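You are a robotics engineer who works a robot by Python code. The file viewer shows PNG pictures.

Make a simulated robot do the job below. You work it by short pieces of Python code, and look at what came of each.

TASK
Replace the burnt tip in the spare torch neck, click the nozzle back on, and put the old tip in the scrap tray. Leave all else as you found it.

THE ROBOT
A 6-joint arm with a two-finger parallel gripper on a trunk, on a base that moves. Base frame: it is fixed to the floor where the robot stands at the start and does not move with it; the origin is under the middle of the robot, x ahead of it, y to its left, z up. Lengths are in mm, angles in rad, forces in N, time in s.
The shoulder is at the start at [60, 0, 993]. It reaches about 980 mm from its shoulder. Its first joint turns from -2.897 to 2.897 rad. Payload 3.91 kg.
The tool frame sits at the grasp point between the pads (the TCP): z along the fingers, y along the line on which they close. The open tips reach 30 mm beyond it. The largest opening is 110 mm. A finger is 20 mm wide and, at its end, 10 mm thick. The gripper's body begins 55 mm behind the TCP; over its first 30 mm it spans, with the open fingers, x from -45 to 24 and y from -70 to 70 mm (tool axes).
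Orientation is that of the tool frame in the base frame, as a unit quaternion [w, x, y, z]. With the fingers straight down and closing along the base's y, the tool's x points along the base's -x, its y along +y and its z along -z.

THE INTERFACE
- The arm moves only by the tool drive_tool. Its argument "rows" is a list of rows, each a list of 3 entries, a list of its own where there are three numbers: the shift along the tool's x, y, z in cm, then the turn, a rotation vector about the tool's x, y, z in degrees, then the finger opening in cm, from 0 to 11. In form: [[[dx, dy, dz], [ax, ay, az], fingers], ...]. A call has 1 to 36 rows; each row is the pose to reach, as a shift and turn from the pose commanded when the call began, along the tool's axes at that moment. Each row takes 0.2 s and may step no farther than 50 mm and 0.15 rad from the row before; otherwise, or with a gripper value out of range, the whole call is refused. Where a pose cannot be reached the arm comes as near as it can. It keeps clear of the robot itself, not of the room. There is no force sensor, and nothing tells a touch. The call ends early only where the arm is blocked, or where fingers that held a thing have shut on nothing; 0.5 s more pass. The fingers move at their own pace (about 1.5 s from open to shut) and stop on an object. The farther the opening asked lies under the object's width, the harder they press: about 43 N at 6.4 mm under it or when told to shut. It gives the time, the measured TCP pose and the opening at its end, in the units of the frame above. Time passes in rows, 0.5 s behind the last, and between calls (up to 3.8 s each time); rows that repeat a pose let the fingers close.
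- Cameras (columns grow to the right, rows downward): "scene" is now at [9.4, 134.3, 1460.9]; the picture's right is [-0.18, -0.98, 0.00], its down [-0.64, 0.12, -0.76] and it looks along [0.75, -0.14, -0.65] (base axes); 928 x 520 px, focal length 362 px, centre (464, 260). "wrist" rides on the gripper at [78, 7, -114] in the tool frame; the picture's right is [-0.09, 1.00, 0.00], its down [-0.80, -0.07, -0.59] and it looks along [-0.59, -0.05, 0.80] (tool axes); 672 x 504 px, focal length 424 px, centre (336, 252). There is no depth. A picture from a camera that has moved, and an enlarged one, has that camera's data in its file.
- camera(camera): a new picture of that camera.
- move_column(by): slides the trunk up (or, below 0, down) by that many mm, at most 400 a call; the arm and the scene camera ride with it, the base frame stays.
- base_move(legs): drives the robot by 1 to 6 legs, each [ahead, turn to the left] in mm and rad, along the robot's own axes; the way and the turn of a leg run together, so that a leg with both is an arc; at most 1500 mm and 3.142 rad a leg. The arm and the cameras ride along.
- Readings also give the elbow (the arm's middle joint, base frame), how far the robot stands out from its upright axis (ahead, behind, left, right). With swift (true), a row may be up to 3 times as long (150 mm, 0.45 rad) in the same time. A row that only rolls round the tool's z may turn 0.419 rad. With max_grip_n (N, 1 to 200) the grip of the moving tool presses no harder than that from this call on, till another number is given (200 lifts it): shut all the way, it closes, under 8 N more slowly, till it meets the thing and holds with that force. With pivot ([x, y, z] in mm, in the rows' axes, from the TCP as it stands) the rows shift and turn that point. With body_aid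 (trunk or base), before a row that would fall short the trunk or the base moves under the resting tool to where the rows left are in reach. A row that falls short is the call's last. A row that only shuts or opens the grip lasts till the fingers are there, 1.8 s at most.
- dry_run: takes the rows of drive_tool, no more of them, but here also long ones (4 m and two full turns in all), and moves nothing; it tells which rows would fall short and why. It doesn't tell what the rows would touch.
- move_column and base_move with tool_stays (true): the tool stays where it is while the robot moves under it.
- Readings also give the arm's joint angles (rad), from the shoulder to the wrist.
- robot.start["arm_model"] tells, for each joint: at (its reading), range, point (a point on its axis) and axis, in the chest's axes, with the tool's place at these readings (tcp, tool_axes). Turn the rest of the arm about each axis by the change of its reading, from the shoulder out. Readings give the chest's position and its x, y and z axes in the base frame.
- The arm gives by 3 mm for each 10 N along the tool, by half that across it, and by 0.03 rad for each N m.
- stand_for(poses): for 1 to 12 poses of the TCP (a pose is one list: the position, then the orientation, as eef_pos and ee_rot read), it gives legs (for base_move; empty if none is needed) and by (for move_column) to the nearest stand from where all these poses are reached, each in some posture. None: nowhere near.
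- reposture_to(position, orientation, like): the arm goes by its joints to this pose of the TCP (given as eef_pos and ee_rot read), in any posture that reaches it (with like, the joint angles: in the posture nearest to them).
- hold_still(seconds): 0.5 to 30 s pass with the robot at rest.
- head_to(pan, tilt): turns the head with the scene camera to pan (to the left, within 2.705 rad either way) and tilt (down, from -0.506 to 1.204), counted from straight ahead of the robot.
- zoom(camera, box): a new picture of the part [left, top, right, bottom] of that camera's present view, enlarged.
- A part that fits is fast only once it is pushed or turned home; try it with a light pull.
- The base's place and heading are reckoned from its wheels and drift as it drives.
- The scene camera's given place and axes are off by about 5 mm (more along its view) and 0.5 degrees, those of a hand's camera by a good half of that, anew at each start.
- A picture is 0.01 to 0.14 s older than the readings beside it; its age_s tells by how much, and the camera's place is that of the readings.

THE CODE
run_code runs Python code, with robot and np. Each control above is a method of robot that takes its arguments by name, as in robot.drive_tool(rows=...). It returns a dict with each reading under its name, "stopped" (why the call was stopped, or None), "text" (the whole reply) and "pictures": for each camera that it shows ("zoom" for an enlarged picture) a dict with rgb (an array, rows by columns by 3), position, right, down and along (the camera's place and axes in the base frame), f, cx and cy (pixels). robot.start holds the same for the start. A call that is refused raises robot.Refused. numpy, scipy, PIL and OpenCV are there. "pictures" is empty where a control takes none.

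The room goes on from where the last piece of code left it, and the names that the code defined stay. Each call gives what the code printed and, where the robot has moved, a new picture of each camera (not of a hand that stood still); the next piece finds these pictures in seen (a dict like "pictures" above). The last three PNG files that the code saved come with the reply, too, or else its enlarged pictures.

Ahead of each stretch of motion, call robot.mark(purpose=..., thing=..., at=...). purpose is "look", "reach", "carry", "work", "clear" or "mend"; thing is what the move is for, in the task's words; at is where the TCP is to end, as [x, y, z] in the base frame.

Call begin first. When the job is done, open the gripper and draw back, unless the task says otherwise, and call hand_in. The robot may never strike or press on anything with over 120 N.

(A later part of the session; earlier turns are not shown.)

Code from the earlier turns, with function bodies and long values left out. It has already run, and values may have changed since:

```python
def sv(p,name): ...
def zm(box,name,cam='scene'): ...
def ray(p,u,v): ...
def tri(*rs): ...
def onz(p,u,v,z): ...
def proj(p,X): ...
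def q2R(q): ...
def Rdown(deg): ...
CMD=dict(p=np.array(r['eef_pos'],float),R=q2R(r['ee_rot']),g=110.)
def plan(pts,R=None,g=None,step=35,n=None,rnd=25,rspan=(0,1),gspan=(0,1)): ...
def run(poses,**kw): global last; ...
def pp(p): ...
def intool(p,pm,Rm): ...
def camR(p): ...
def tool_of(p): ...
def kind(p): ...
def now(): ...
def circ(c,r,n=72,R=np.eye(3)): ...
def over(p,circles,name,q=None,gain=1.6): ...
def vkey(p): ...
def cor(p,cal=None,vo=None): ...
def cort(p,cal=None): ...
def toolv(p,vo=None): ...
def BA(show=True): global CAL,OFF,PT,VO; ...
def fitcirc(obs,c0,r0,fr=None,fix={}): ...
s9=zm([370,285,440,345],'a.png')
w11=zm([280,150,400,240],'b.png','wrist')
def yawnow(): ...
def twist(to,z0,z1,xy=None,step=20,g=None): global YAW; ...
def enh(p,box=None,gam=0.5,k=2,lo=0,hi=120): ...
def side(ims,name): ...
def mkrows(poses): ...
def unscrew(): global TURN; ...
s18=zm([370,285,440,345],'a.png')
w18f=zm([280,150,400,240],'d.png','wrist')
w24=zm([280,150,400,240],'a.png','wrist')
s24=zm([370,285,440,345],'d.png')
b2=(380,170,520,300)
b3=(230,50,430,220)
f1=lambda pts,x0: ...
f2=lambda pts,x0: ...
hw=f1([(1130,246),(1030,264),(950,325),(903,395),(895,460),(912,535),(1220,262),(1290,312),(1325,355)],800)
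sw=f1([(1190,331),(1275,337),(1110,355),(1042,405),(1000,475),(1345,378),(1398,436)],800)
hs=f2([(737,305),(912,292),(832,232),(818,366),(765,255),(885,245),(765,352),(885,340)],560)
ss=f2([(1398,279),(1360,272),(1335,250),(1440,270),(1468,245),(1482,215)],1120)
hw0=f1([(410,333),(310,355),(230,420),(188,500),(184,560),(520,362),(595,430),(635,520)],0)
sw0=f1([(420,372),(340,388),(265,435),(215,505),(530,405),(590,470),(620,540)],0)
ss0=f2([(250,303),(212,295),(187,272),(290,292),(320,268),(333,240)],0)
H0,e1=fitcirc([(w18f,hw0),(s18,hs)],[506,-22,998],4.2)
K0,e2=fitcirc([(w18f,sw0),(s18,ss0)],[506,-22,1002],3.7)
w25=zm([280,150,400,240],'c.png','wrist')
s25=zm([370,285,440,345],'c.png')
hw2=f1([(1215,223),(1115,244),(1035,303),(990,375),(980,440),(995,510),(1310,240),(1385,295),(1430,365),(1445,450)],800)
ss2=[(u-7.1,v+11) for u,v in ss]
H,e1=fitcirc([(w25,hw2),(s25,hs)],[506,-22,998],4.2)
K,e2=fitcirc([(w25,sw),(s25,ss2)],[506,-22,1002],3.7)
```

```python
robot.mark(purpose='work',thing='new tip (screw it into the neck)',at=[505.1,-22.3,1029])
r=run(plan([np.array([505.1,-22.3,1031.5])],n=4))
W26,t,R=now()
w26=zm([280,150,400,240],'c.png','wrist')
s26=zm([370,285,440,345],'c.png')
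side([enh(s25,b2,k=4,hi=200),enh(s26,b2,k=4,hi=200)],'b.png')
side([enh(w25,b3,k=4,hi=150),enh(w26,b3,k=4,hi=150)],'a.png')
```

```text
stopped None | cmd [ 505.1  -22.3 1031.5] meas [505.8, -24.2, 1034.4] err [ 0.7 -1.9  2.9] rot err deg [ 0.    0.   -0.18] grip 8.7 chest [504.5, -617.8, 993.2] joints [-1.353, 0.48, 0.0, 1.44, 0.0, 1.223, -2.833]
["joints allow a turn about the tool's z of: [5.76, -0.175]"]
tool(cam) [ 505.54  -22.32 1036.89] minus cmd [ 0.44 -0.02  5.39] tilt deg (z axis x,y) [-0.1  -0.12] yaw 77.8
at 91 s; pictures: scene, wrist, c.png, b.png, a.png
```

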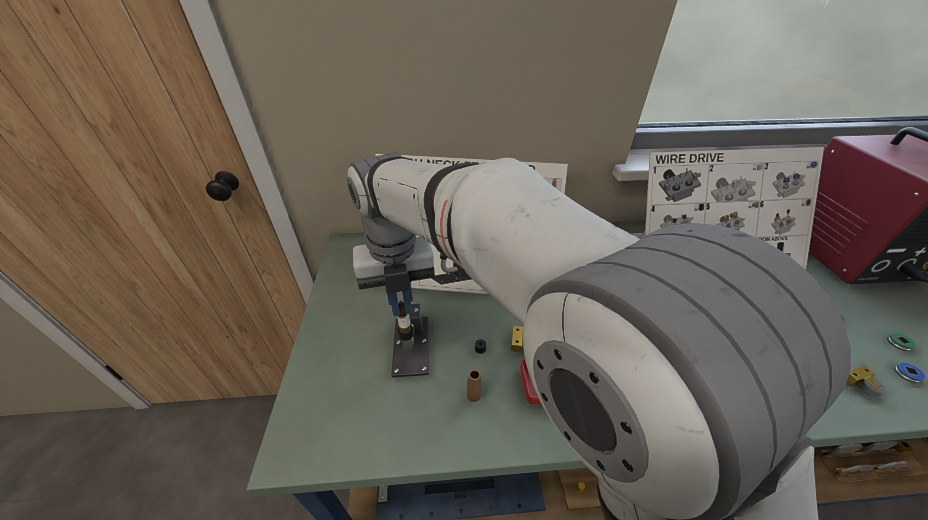

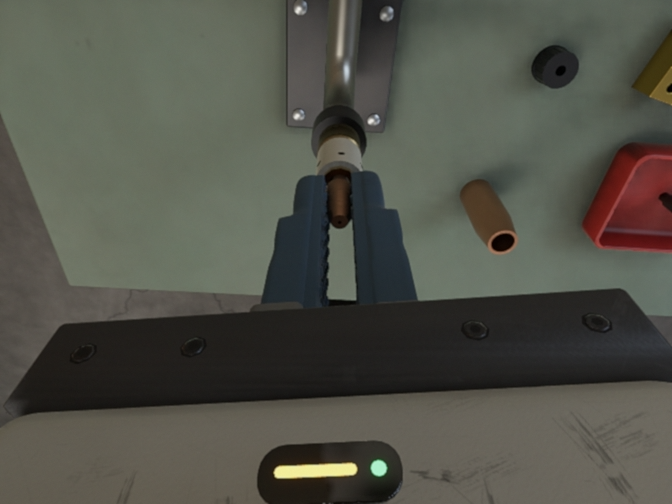

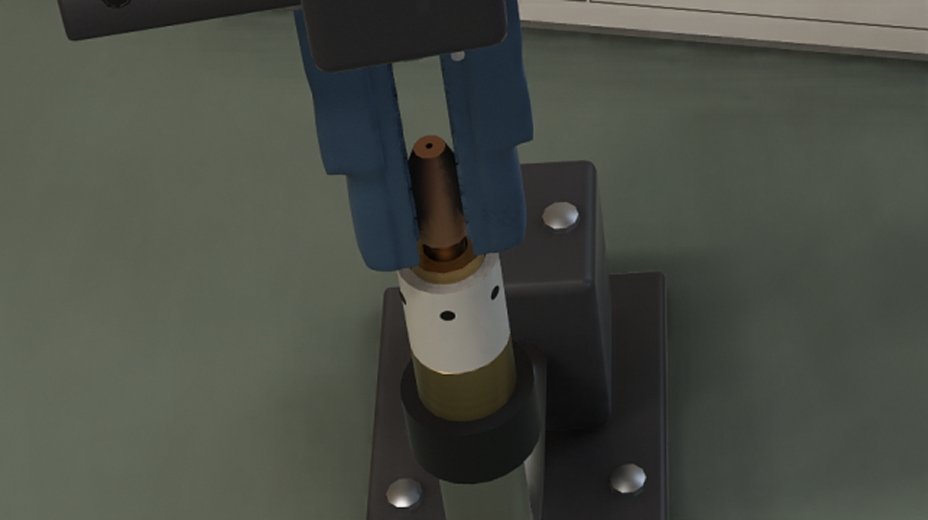

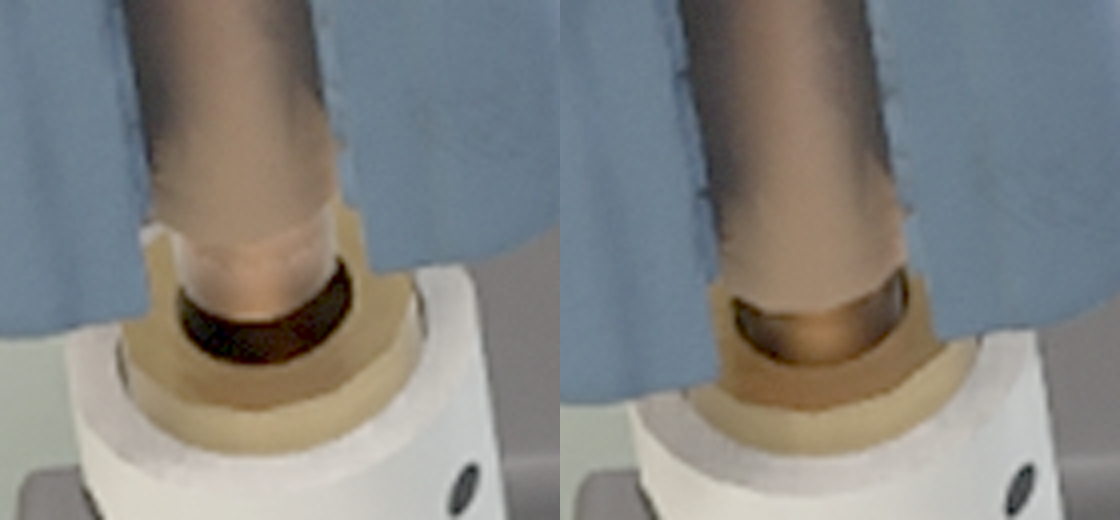

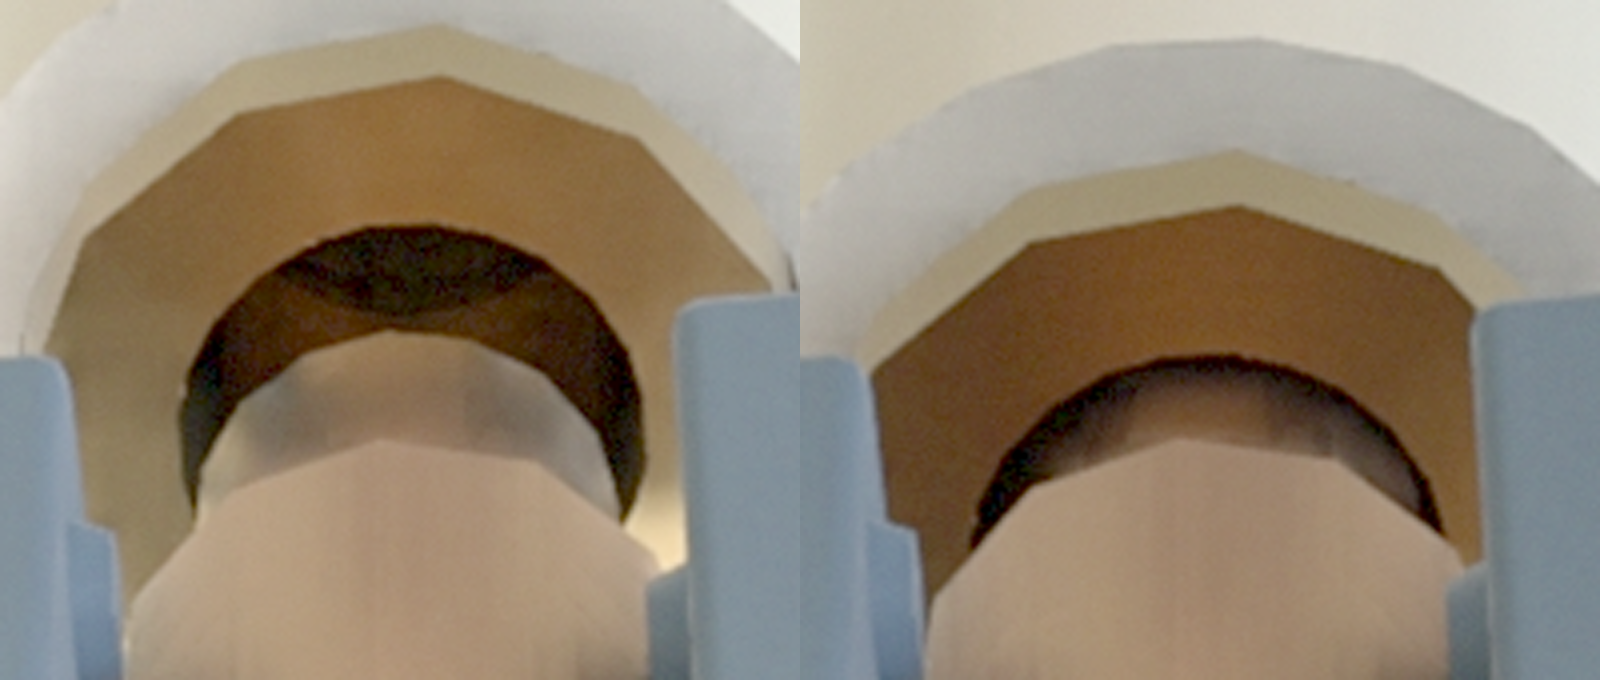

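```python
XY=CMD['p'][:2].copy()
r=run(twist(112,1031.5,1030.8,step=20,g=0)); TIN=326.
W27,t,R=now()
w27=zm([280,150,400,240],'a.png','wrist')
s27=zm([370,285,440,345],'b.png')
side([enh(w26,b3,k=4,hi=150),enh(w27,b3,k=4,hi=150)],'c.png')
```

```text
stopped None | cmd [ 505.1  -22.3 1030.8] meas [504.6, -23.0, 1034.0] err [-0.5 -0.7  3.2] rot err deg [ 0.06 -0.32  0.02] grip 8.7 chest [504.7, -617.8, 993.1] joints [-1.353, 0.478, 0.0, 1.443, -0.005, 1.218, 2.855]
["joints allow a turn about the tool's z of: [0.0, -5.76]"]
tool(cam) [ 505.17  -23.22 1034.9 ] minus cmd [ 0.07 -0.92  4.1 ] tilt deg (z axis x,y) [ 0.28 -0.06] yaw 112.09
at 95 s; pictures: scene, wrist, a.png, b.png, c.png
```

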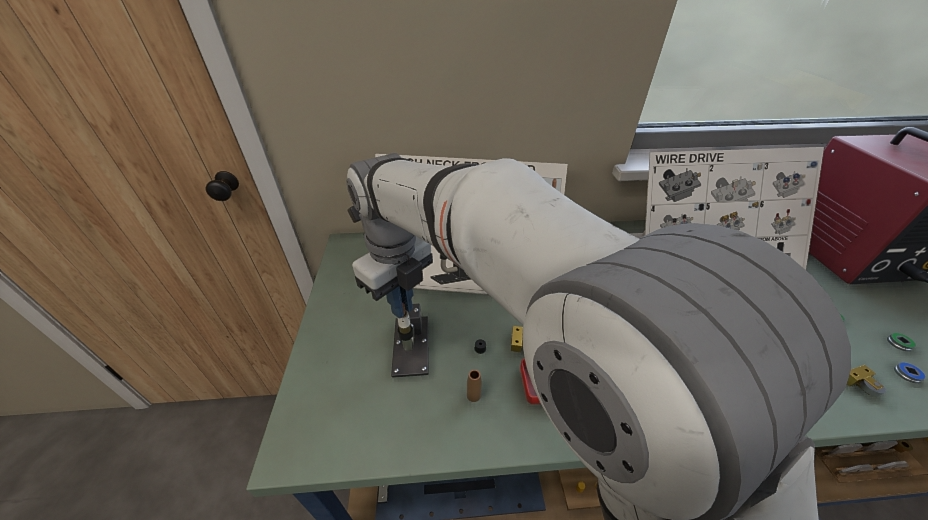

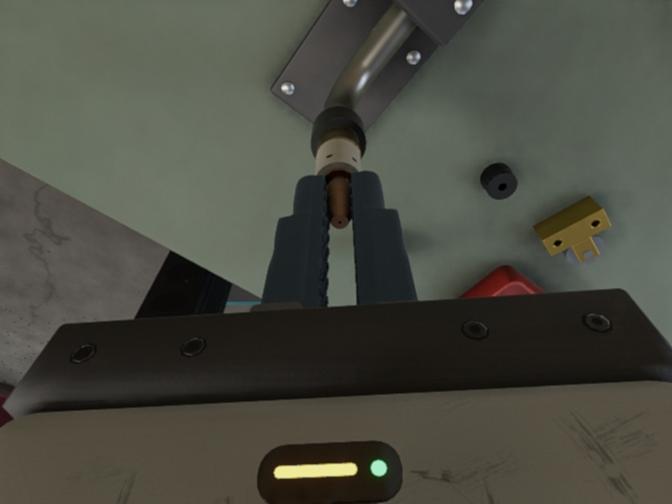

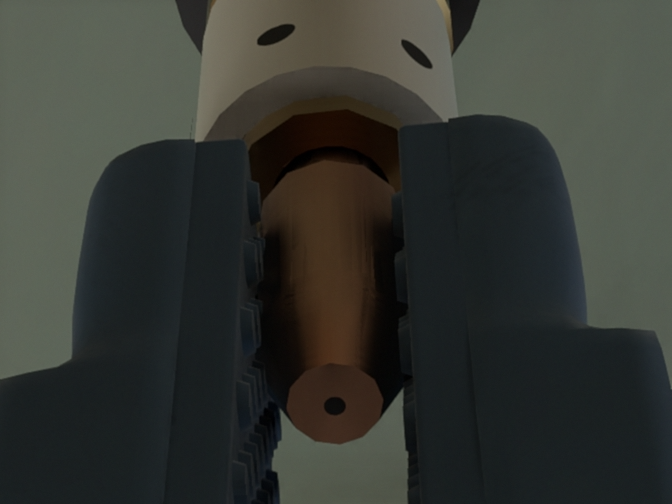

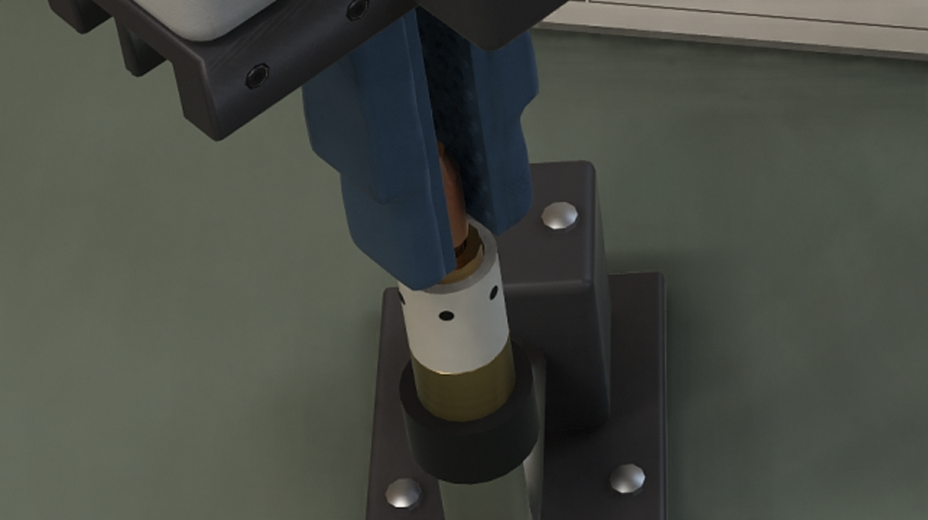

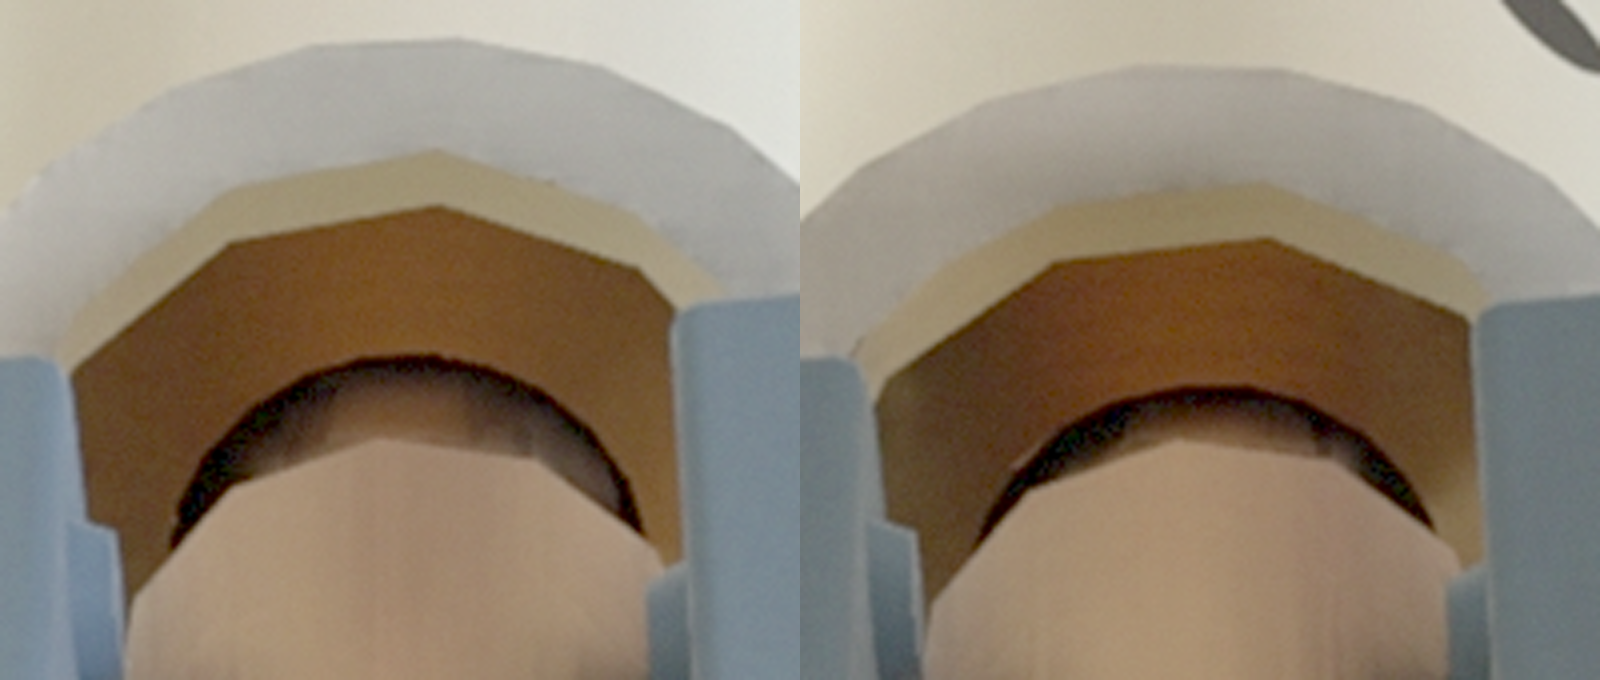

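```python
XY=np.array([505.5,-22.0])
def screw(to=112,frm=438):
    global TIN
    zn=max(1034.8-TIN/360*1.25,1030.3)
    r=run([(np.r_[XY,zn],CMD['R'],0),(np.r_[XY,zn],CMD['R'],18)]+twist(frm,zn,zn,step=23,g=18))
    if r['stopped']: return r,None,None
    wo=zm([280,150,400,240],'d.png','wrist'); so=zm([370,285,440,345],'d.png')
    r=run([(np.r_[XY,zn],CMD['R'],0)]+twist(to,zn-.5,zn-.8-(frm-to)/360*1.25,step=22,g=0)); TIN+=frm-to
    return r,wo,so
r,w28o,s28o=screw(); w28=zm([280,150,400,240],'a.png','wrist')
if not r['stopped']:
    r,w29o,s29o=screw(); w29=zm([280,150,400,240],'a.png','wrist')
W29,t,R=now()
b4=(380,110,520,340)
side([enh(s9,b4,k=3,hi=200),enh(s26,b4,k=3,hi=200),enh(s28o,b4,k=3,hi=200),enh(s29o,b4,k=3,hi=200)],'b.png')
side([enh(w28,b3,k=4,hi=150),enh(w29,b3,k=4,hi=150)],'c.png')
```

```text
stopped None | cmd [ 505.1   -22.3  1033.67] meas [504.1, -22.8, 1032.4] err [-1.   -0.5  -1.27] rot err deg [-0.16  0.02  0.23] grip 17.8 chest [504.4, -617.5, 993.1] joints [-1.353, 0.48, 0.0, 1.44, 0.0, 1.223, -2.838]
["joints allow a turn about the tool's z of: [5.76, -0.175]"]
stopped None | cmd [ 505.1   -22.3  1031.74] meas [504.8, -22.4, 1033.3] err [-0.3  -0.1   1.56] rot err deg [ 0.1  -0.06 -0.14] grip 8.7 chest [504.9, -617.4, 993.1] joints [-1.354, 0.478, 0.0, 1.445, -0.005, 1.216, 2.862]
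["joints allow a turn about the tool's z of: [0.0, -5.76]"]
stopped None | cmd [ 505.1   -22.3  1032.54] meas [504.8, -23.9, 1032.0] err [-0.3  -1.6  -0.54] rot err deg [-0.09 -0.07  0.23] grip 17.8 chest [504.5, -617.5, 993.1] joints [-1.353, 0.478, 0.0, 1.447, -0.002, 1.216, -2.838]
["joints allow a turn about the tool's z of: [5.76, -0.175]"]
stopped None | cmd [ 505.1  -22.3 1030.6] meas [505.5, -25.0, 1031.4] err [ 0.4 -2.7  0.8] rot err deg [-0.1  -0.35 -0.14] grip 8.3 chest [504.9, -617.5, 993.1] joints [-1.354, 0.48, 0.0, 1.447, -0.007, 1.216, 2.862]
["joints allow a turn about the tool's z of: [0.0, -5.76]"]
tool(cam) [ 506.5   -22.64 1032.16] minus cmd [ 1.4  -0.34  1.55] tilt deg (z axis x,y) [ 0.39 -0.23] yaw 111.85
at 112 s; pictures: scene, wrist, a.png, b.png, c.png
```

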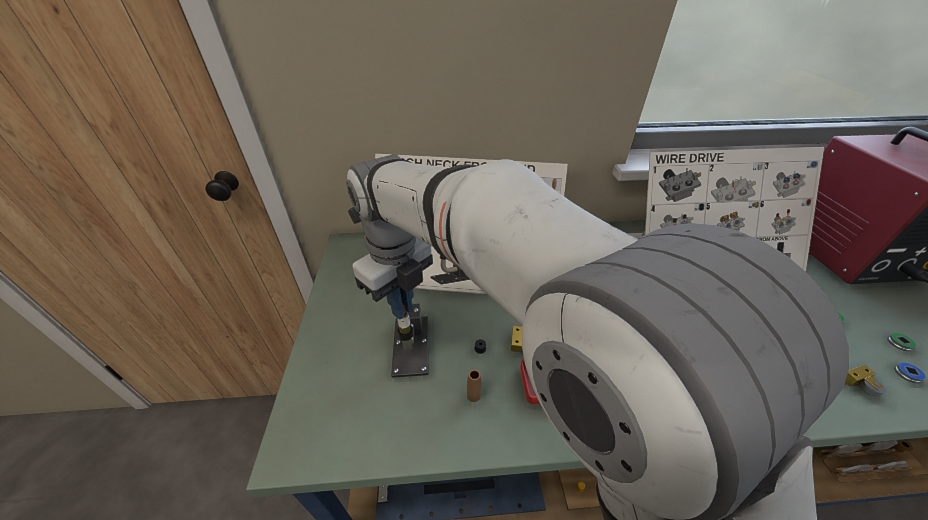

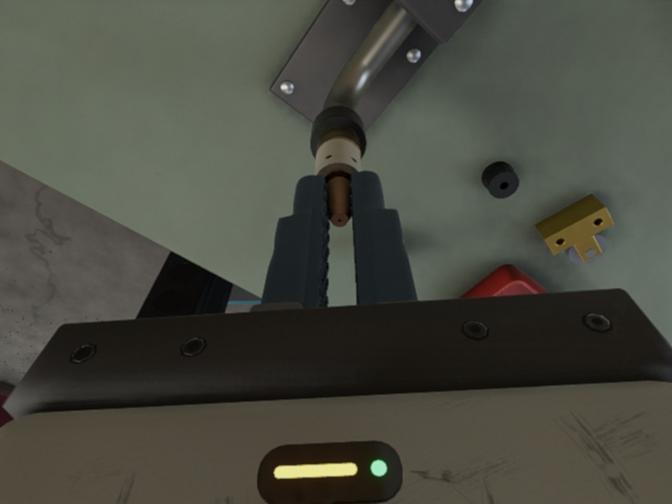

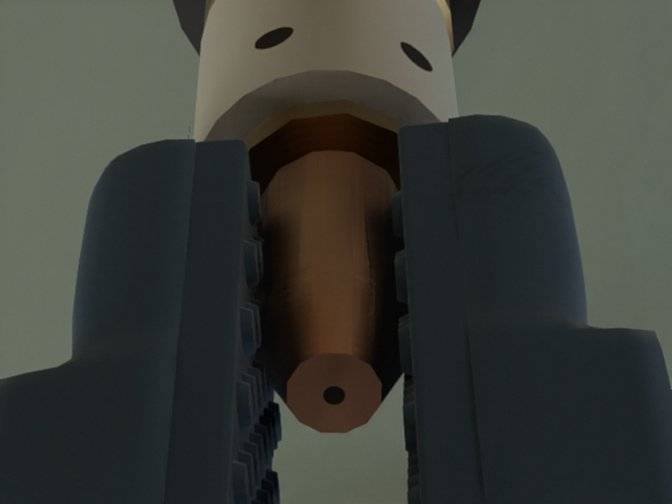

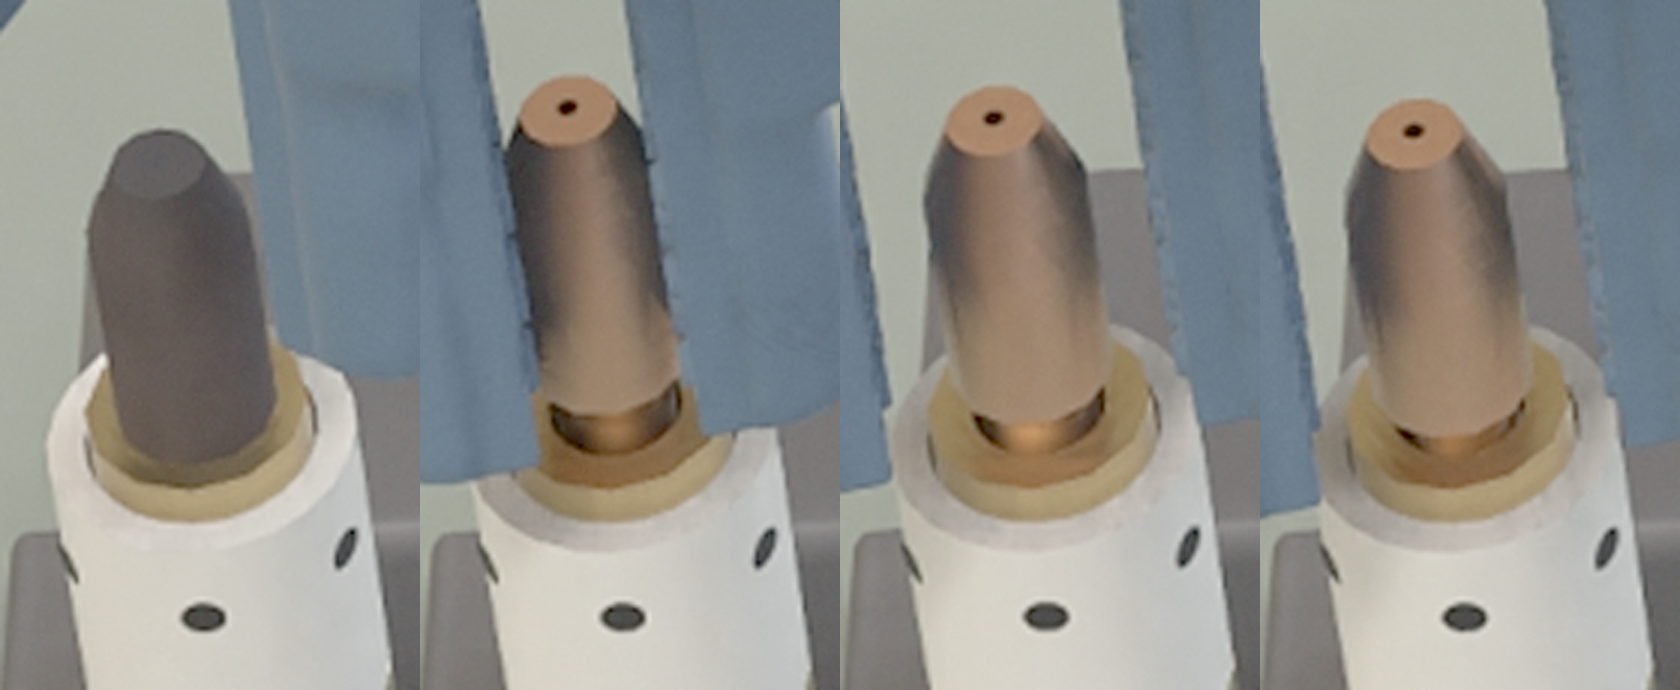

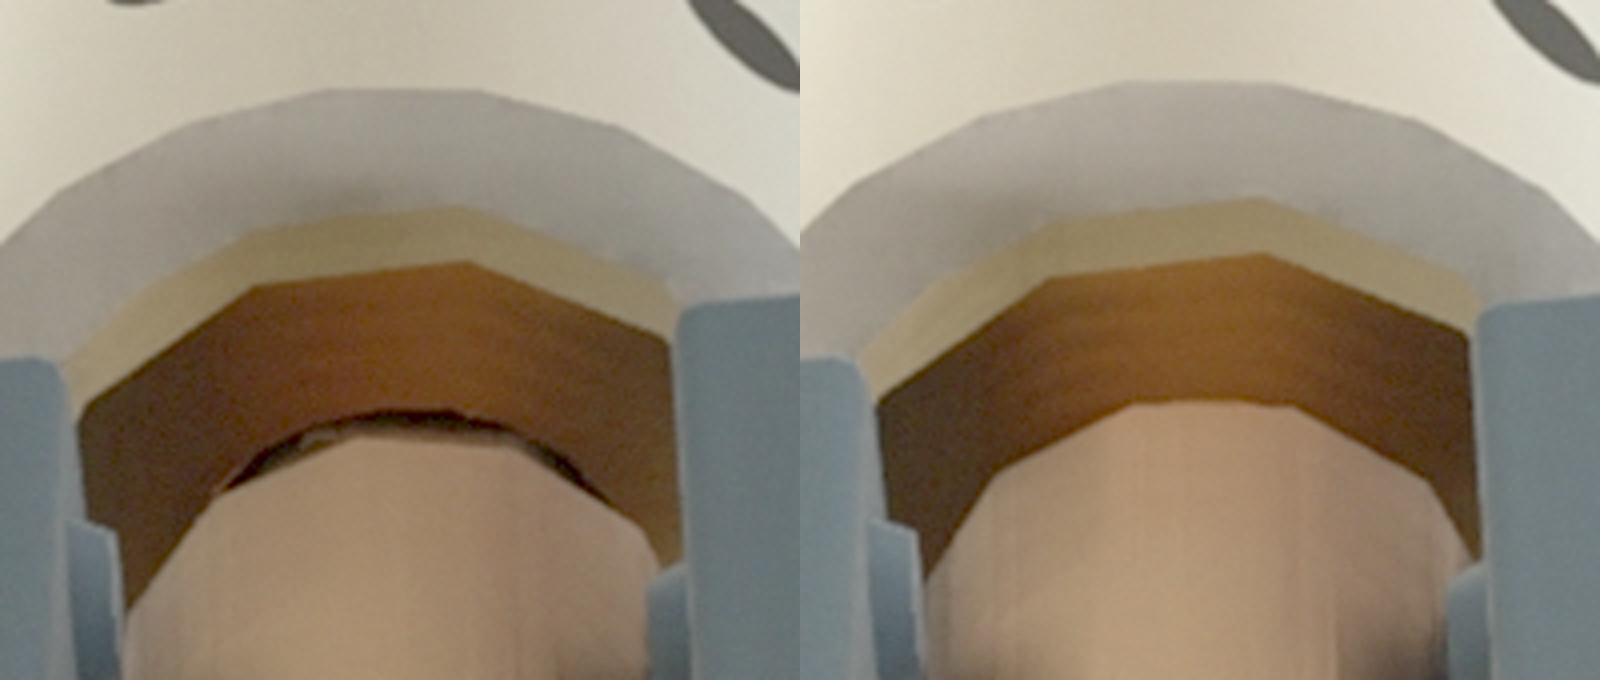

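```python
XY=CMD['p'][:2].copy()
r,w30o,s30o=screw(); w30=zm([280,150,400,240],'a.png','wrist')
if not r['stopped']:
    r,w31o,s31o=screw(to=273); w31=zm([280,150,400,240],'a.png','wrist')
W31,t,R=now(); s31=zm([370,285,440,345],'d.png')
side([enh(s9,b4,k=3,hi=200),enh(s30o,b4,k=3,hi=200),enh(s31o,b4,k=3,hi=200),enh(s31,b4,k=3,hi=200)],'b.png')
b5=(200,60,470,460)
side([enh(w11,b5,k=2,hi=150),enh(w31o,b5,k=2,hi=150),enh(w31,b5,k=2,hi=150)],'c.png'); print(TIN)
```

```text
stopped None | cmd [ 505.1  -22.3 1031.4] meas [504.2, -22.2, 1031.7] err [-0.9  0.1  0.3] rot err deg [-0.09 -0.07  0.07] grip 17.7 chest [504.4, -617.5, 993.1] joints [-1.354, 0.483, 0.0, 1.442, -0.002, 1.22, -2.836]
["joints allow a turn about the tool's z of: [5.76, -0.175]"]
stopped None | cmd [ 505.1   -22.3  1029.47] meas [505.1, -22.9, 1029.6] err [ 0.   -0.6   0.13] rot err deg [ 0.16 -0.38  0.17] grip 8.8 chest [504.9, -617.3, 993.1] joints [-1.354, 0.48, 0.0, 1.449, -0.005, 1.211, 2.857]
["joints allow a turn about the tool's z of: [0.0, -5.76]"]
stopped None | cmd [ 505.1  -22.3 1030.3] meas [504.8, -23.8, 1030.5] err [-0.3 -1.5  0.2] rot err deg [0.   0.   0.14] grip 18.2 chest [504.4, -617.5, 993.1] joints [-1.353, 0.48, 0.0, 1.449, -0.002, 1.213, -2.838]
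["joints allow a turn about the tool's z of: [5.76, -0.175]"]
stopped None | cmd [ 505.1   -22.3  1028.93] meas [504.4, -22.1, 1029.8] err [-0.7   0.2   0.87] rot err deg [-0.08 -0.08 -0.25] grip 8.9 chest [504.8, -617.5, 993.1] joints [-1.353, 0.483, 0.0, 1.443, -0.002, 1.213, 0.049]
["joints allow a turn about the tool's z of: [2.967, -2.967]"]
tool(cam) [ 504.94  -22.88 1030.23] minus cmd [-0.16 -0.58  1.3 ] tilt deg (z axis x,y) [0.13 0.09] yaw 272.81
1469.0
at 127 s; pictures: scene, wrist, d.png, b.png, c.png
```

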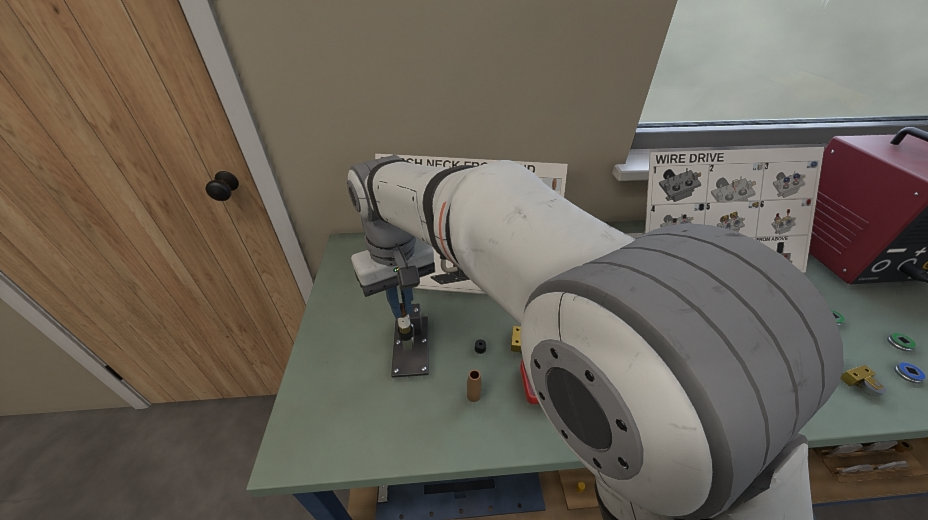

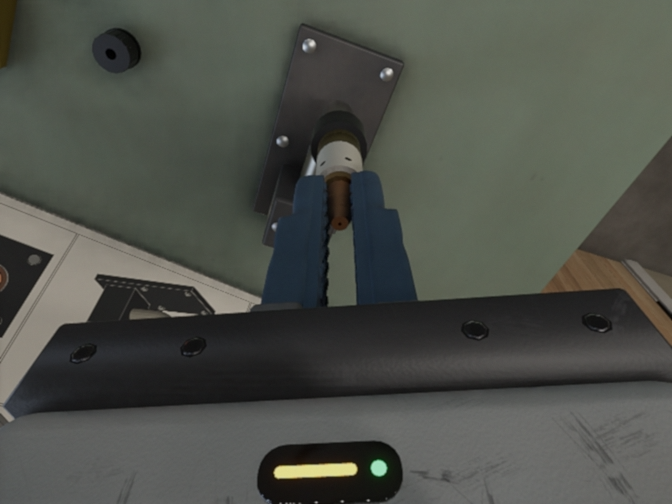

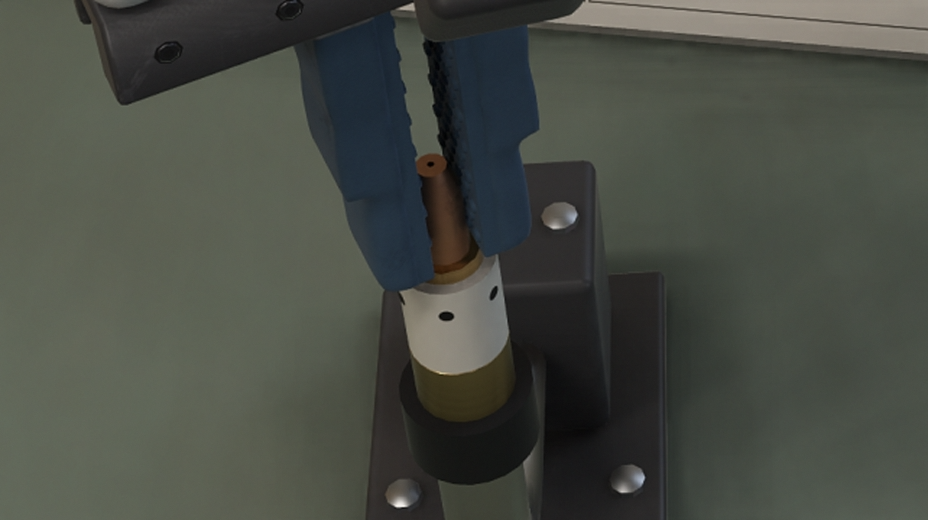

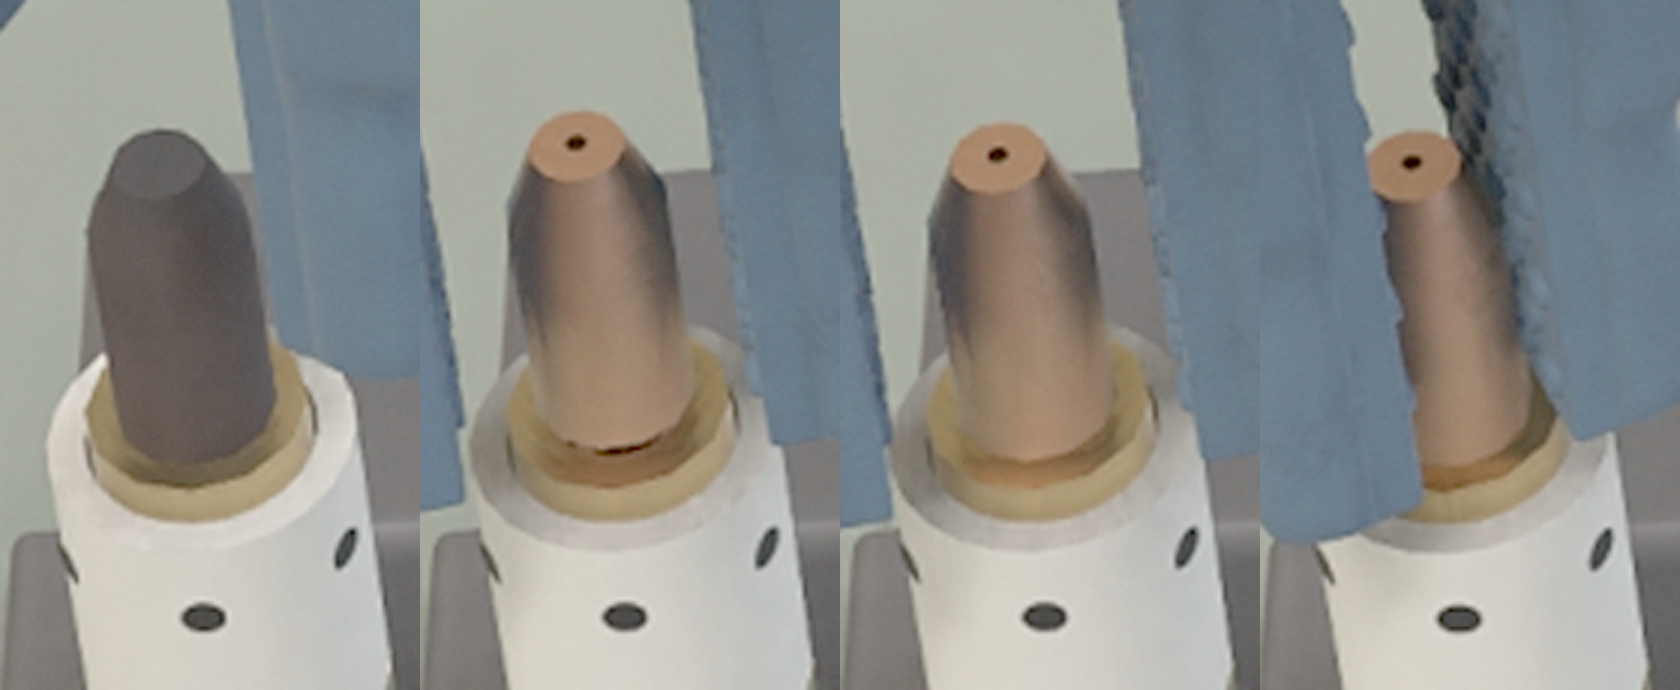

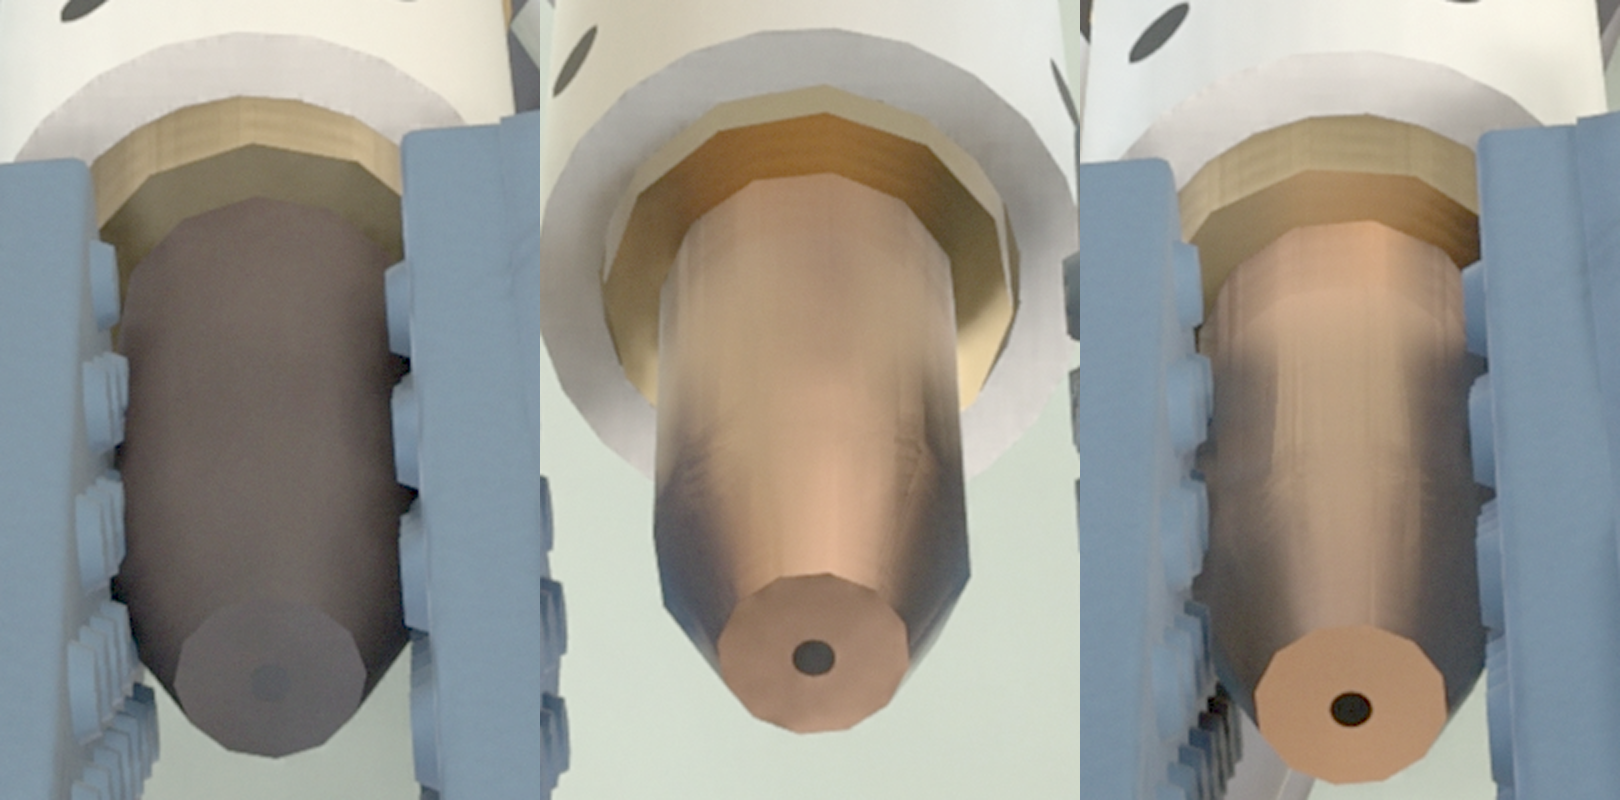

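```python
z=CMD['p'][2]
r=run(twist(228,z,z,step=12,g=0)); TIN+=45
w32=zm([280,150,400,240],'a.png','wrist'); s32=zm([370,285,440,345],'d.png'); W32,t,R=now()
side([enh(w11,b5,k=2,hi=150),enh(w31,b5,k=2,hi=150),enh(w32,b5,k=2,hi=150)],'c.png')
```

```text
stopped None | cmd [ 505.1   -22.3  1028.93] meas [504.2, -22.6, 1030.0] err [-0.9  -0.3   1.07] rot err deg [ 0.2  -0.16  0.16] grip 9.0 chest [504.4, -617.5, 993.1] joints [-1.353, 0.48, 0.0, 1.45, -0.002, 1.208, 0.829]
["joints allow a turn about the tool's z of: [2.094, -3.84]"]
tool(cam) [ 505.32  -23.11 1030.47] minus cmd [ 0.22 -0.81  1.54] tilt deg (z axis x,y) [0.08 0.21] yaw 228.06
at 129 s; pictures: scene, wrist, a.png, d.png, c.png
```

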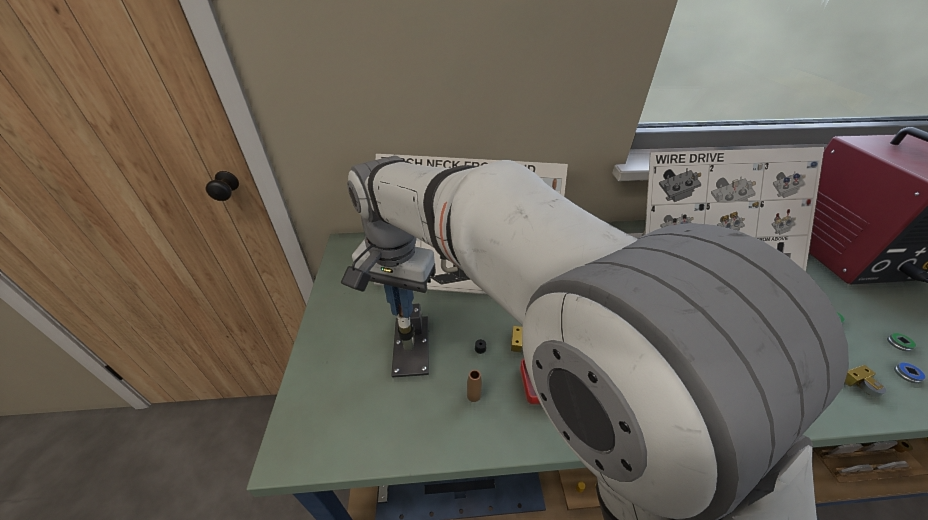

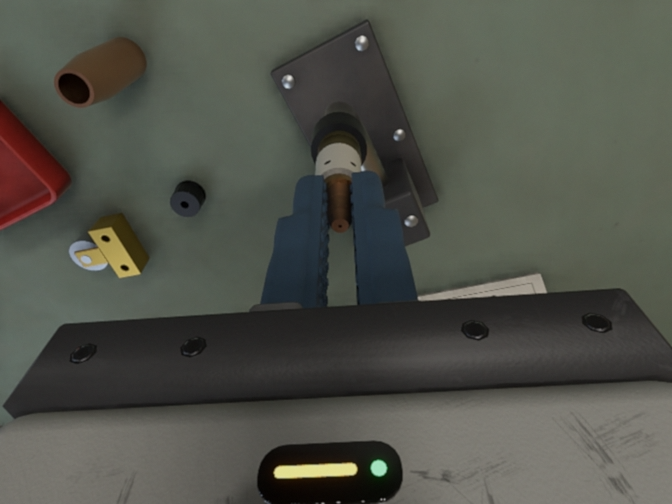

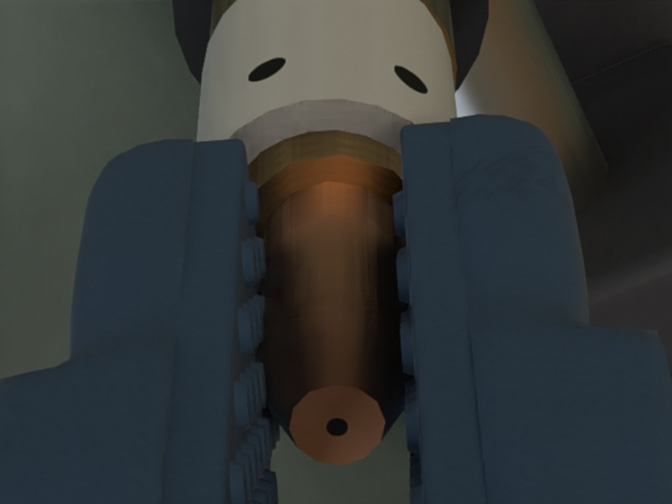

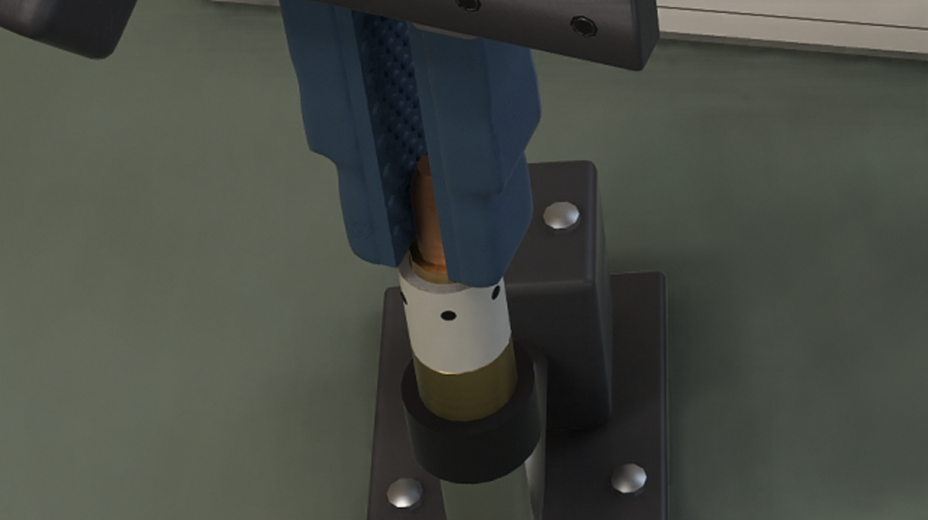

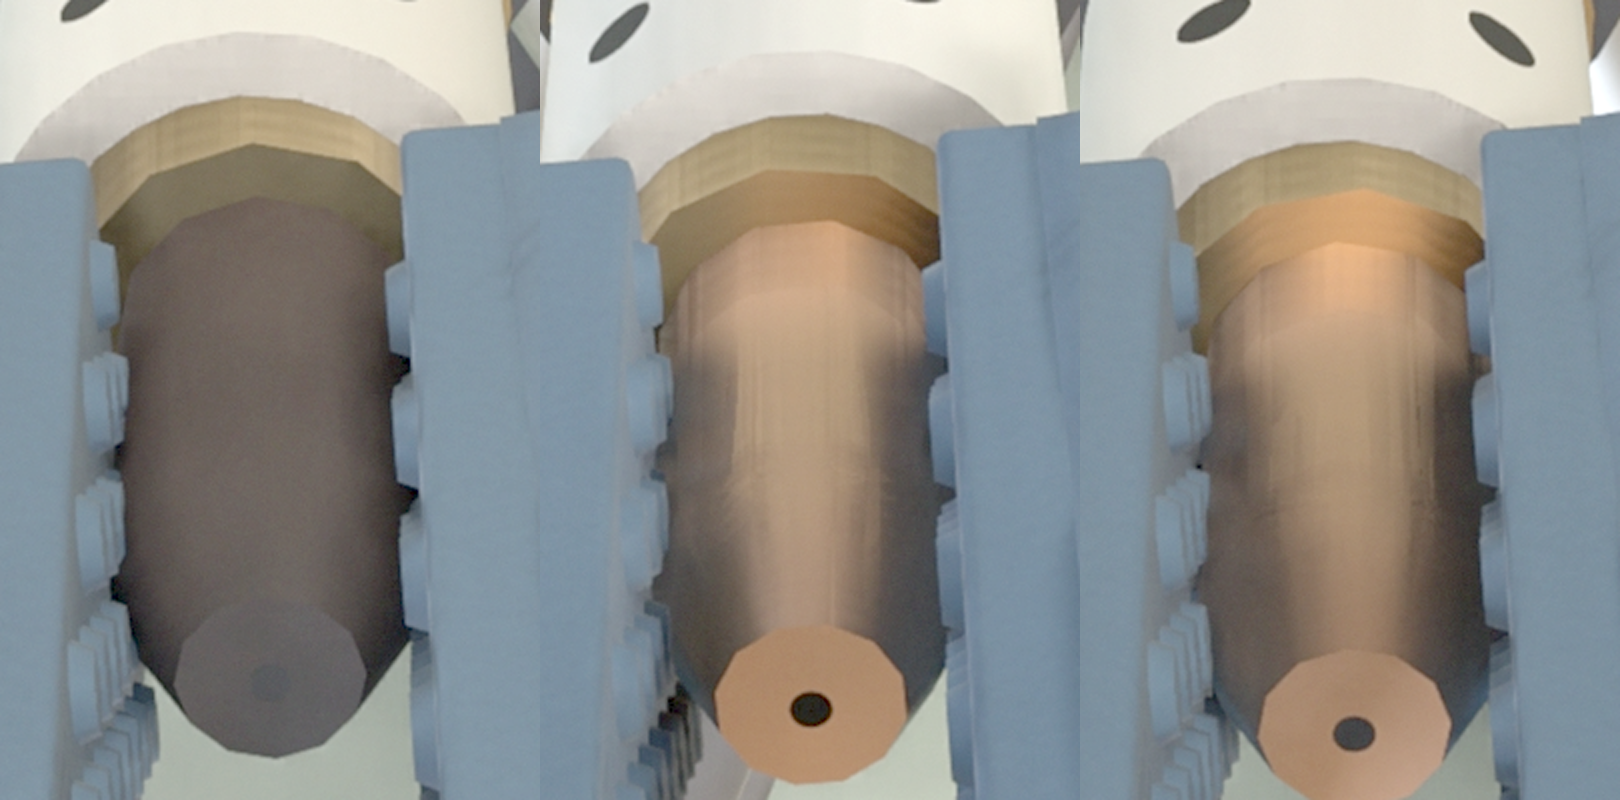

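```python
robot.mark(purpose='work',thing='new tip (light pull to check it)',at=(CMD['p']+[0,0,4.5]).tolist())
r=run(plan([CMD['p']+[0,0,4.5]],n=2))
w33=zm([280,150,400,240],'a.png','wrist'); W33,t,R=now()
wz=zm([35,15,175,120],'b.png','wrist')
side([enh(w32,b5,k=2,hi=150),enh(w33,b5,k=2,hi=150)],'c.png')
sz=zm([430,355,520,415],'d.png')
```

```text
stopped None | cmd [ 505.1   -22.3  1033.43] meas [504.2, -22.4, 1030.0] err [-0.9  -0.1  -3.43] rot err deg [-0.05  0.1   0.16] grip 9.0 chest [503.7, -615.6, 992.8] joints [-1.353, 0.482, 0.0, 1.447, 0.0, 1.211, 0.829]
["joints allow a turn about the tool's z of: [2.094, -3.84]"]
tool(cam) [ 505.41  -24.55 1030.6 ] minus cmd [ 0.31 -2.25 -2.83] tilt deg (z axis x,y) [ 0.11 -0.01] yaw 228.14
at 129 s; pictures: scene, wrist, b.png, c.png, d.png
```

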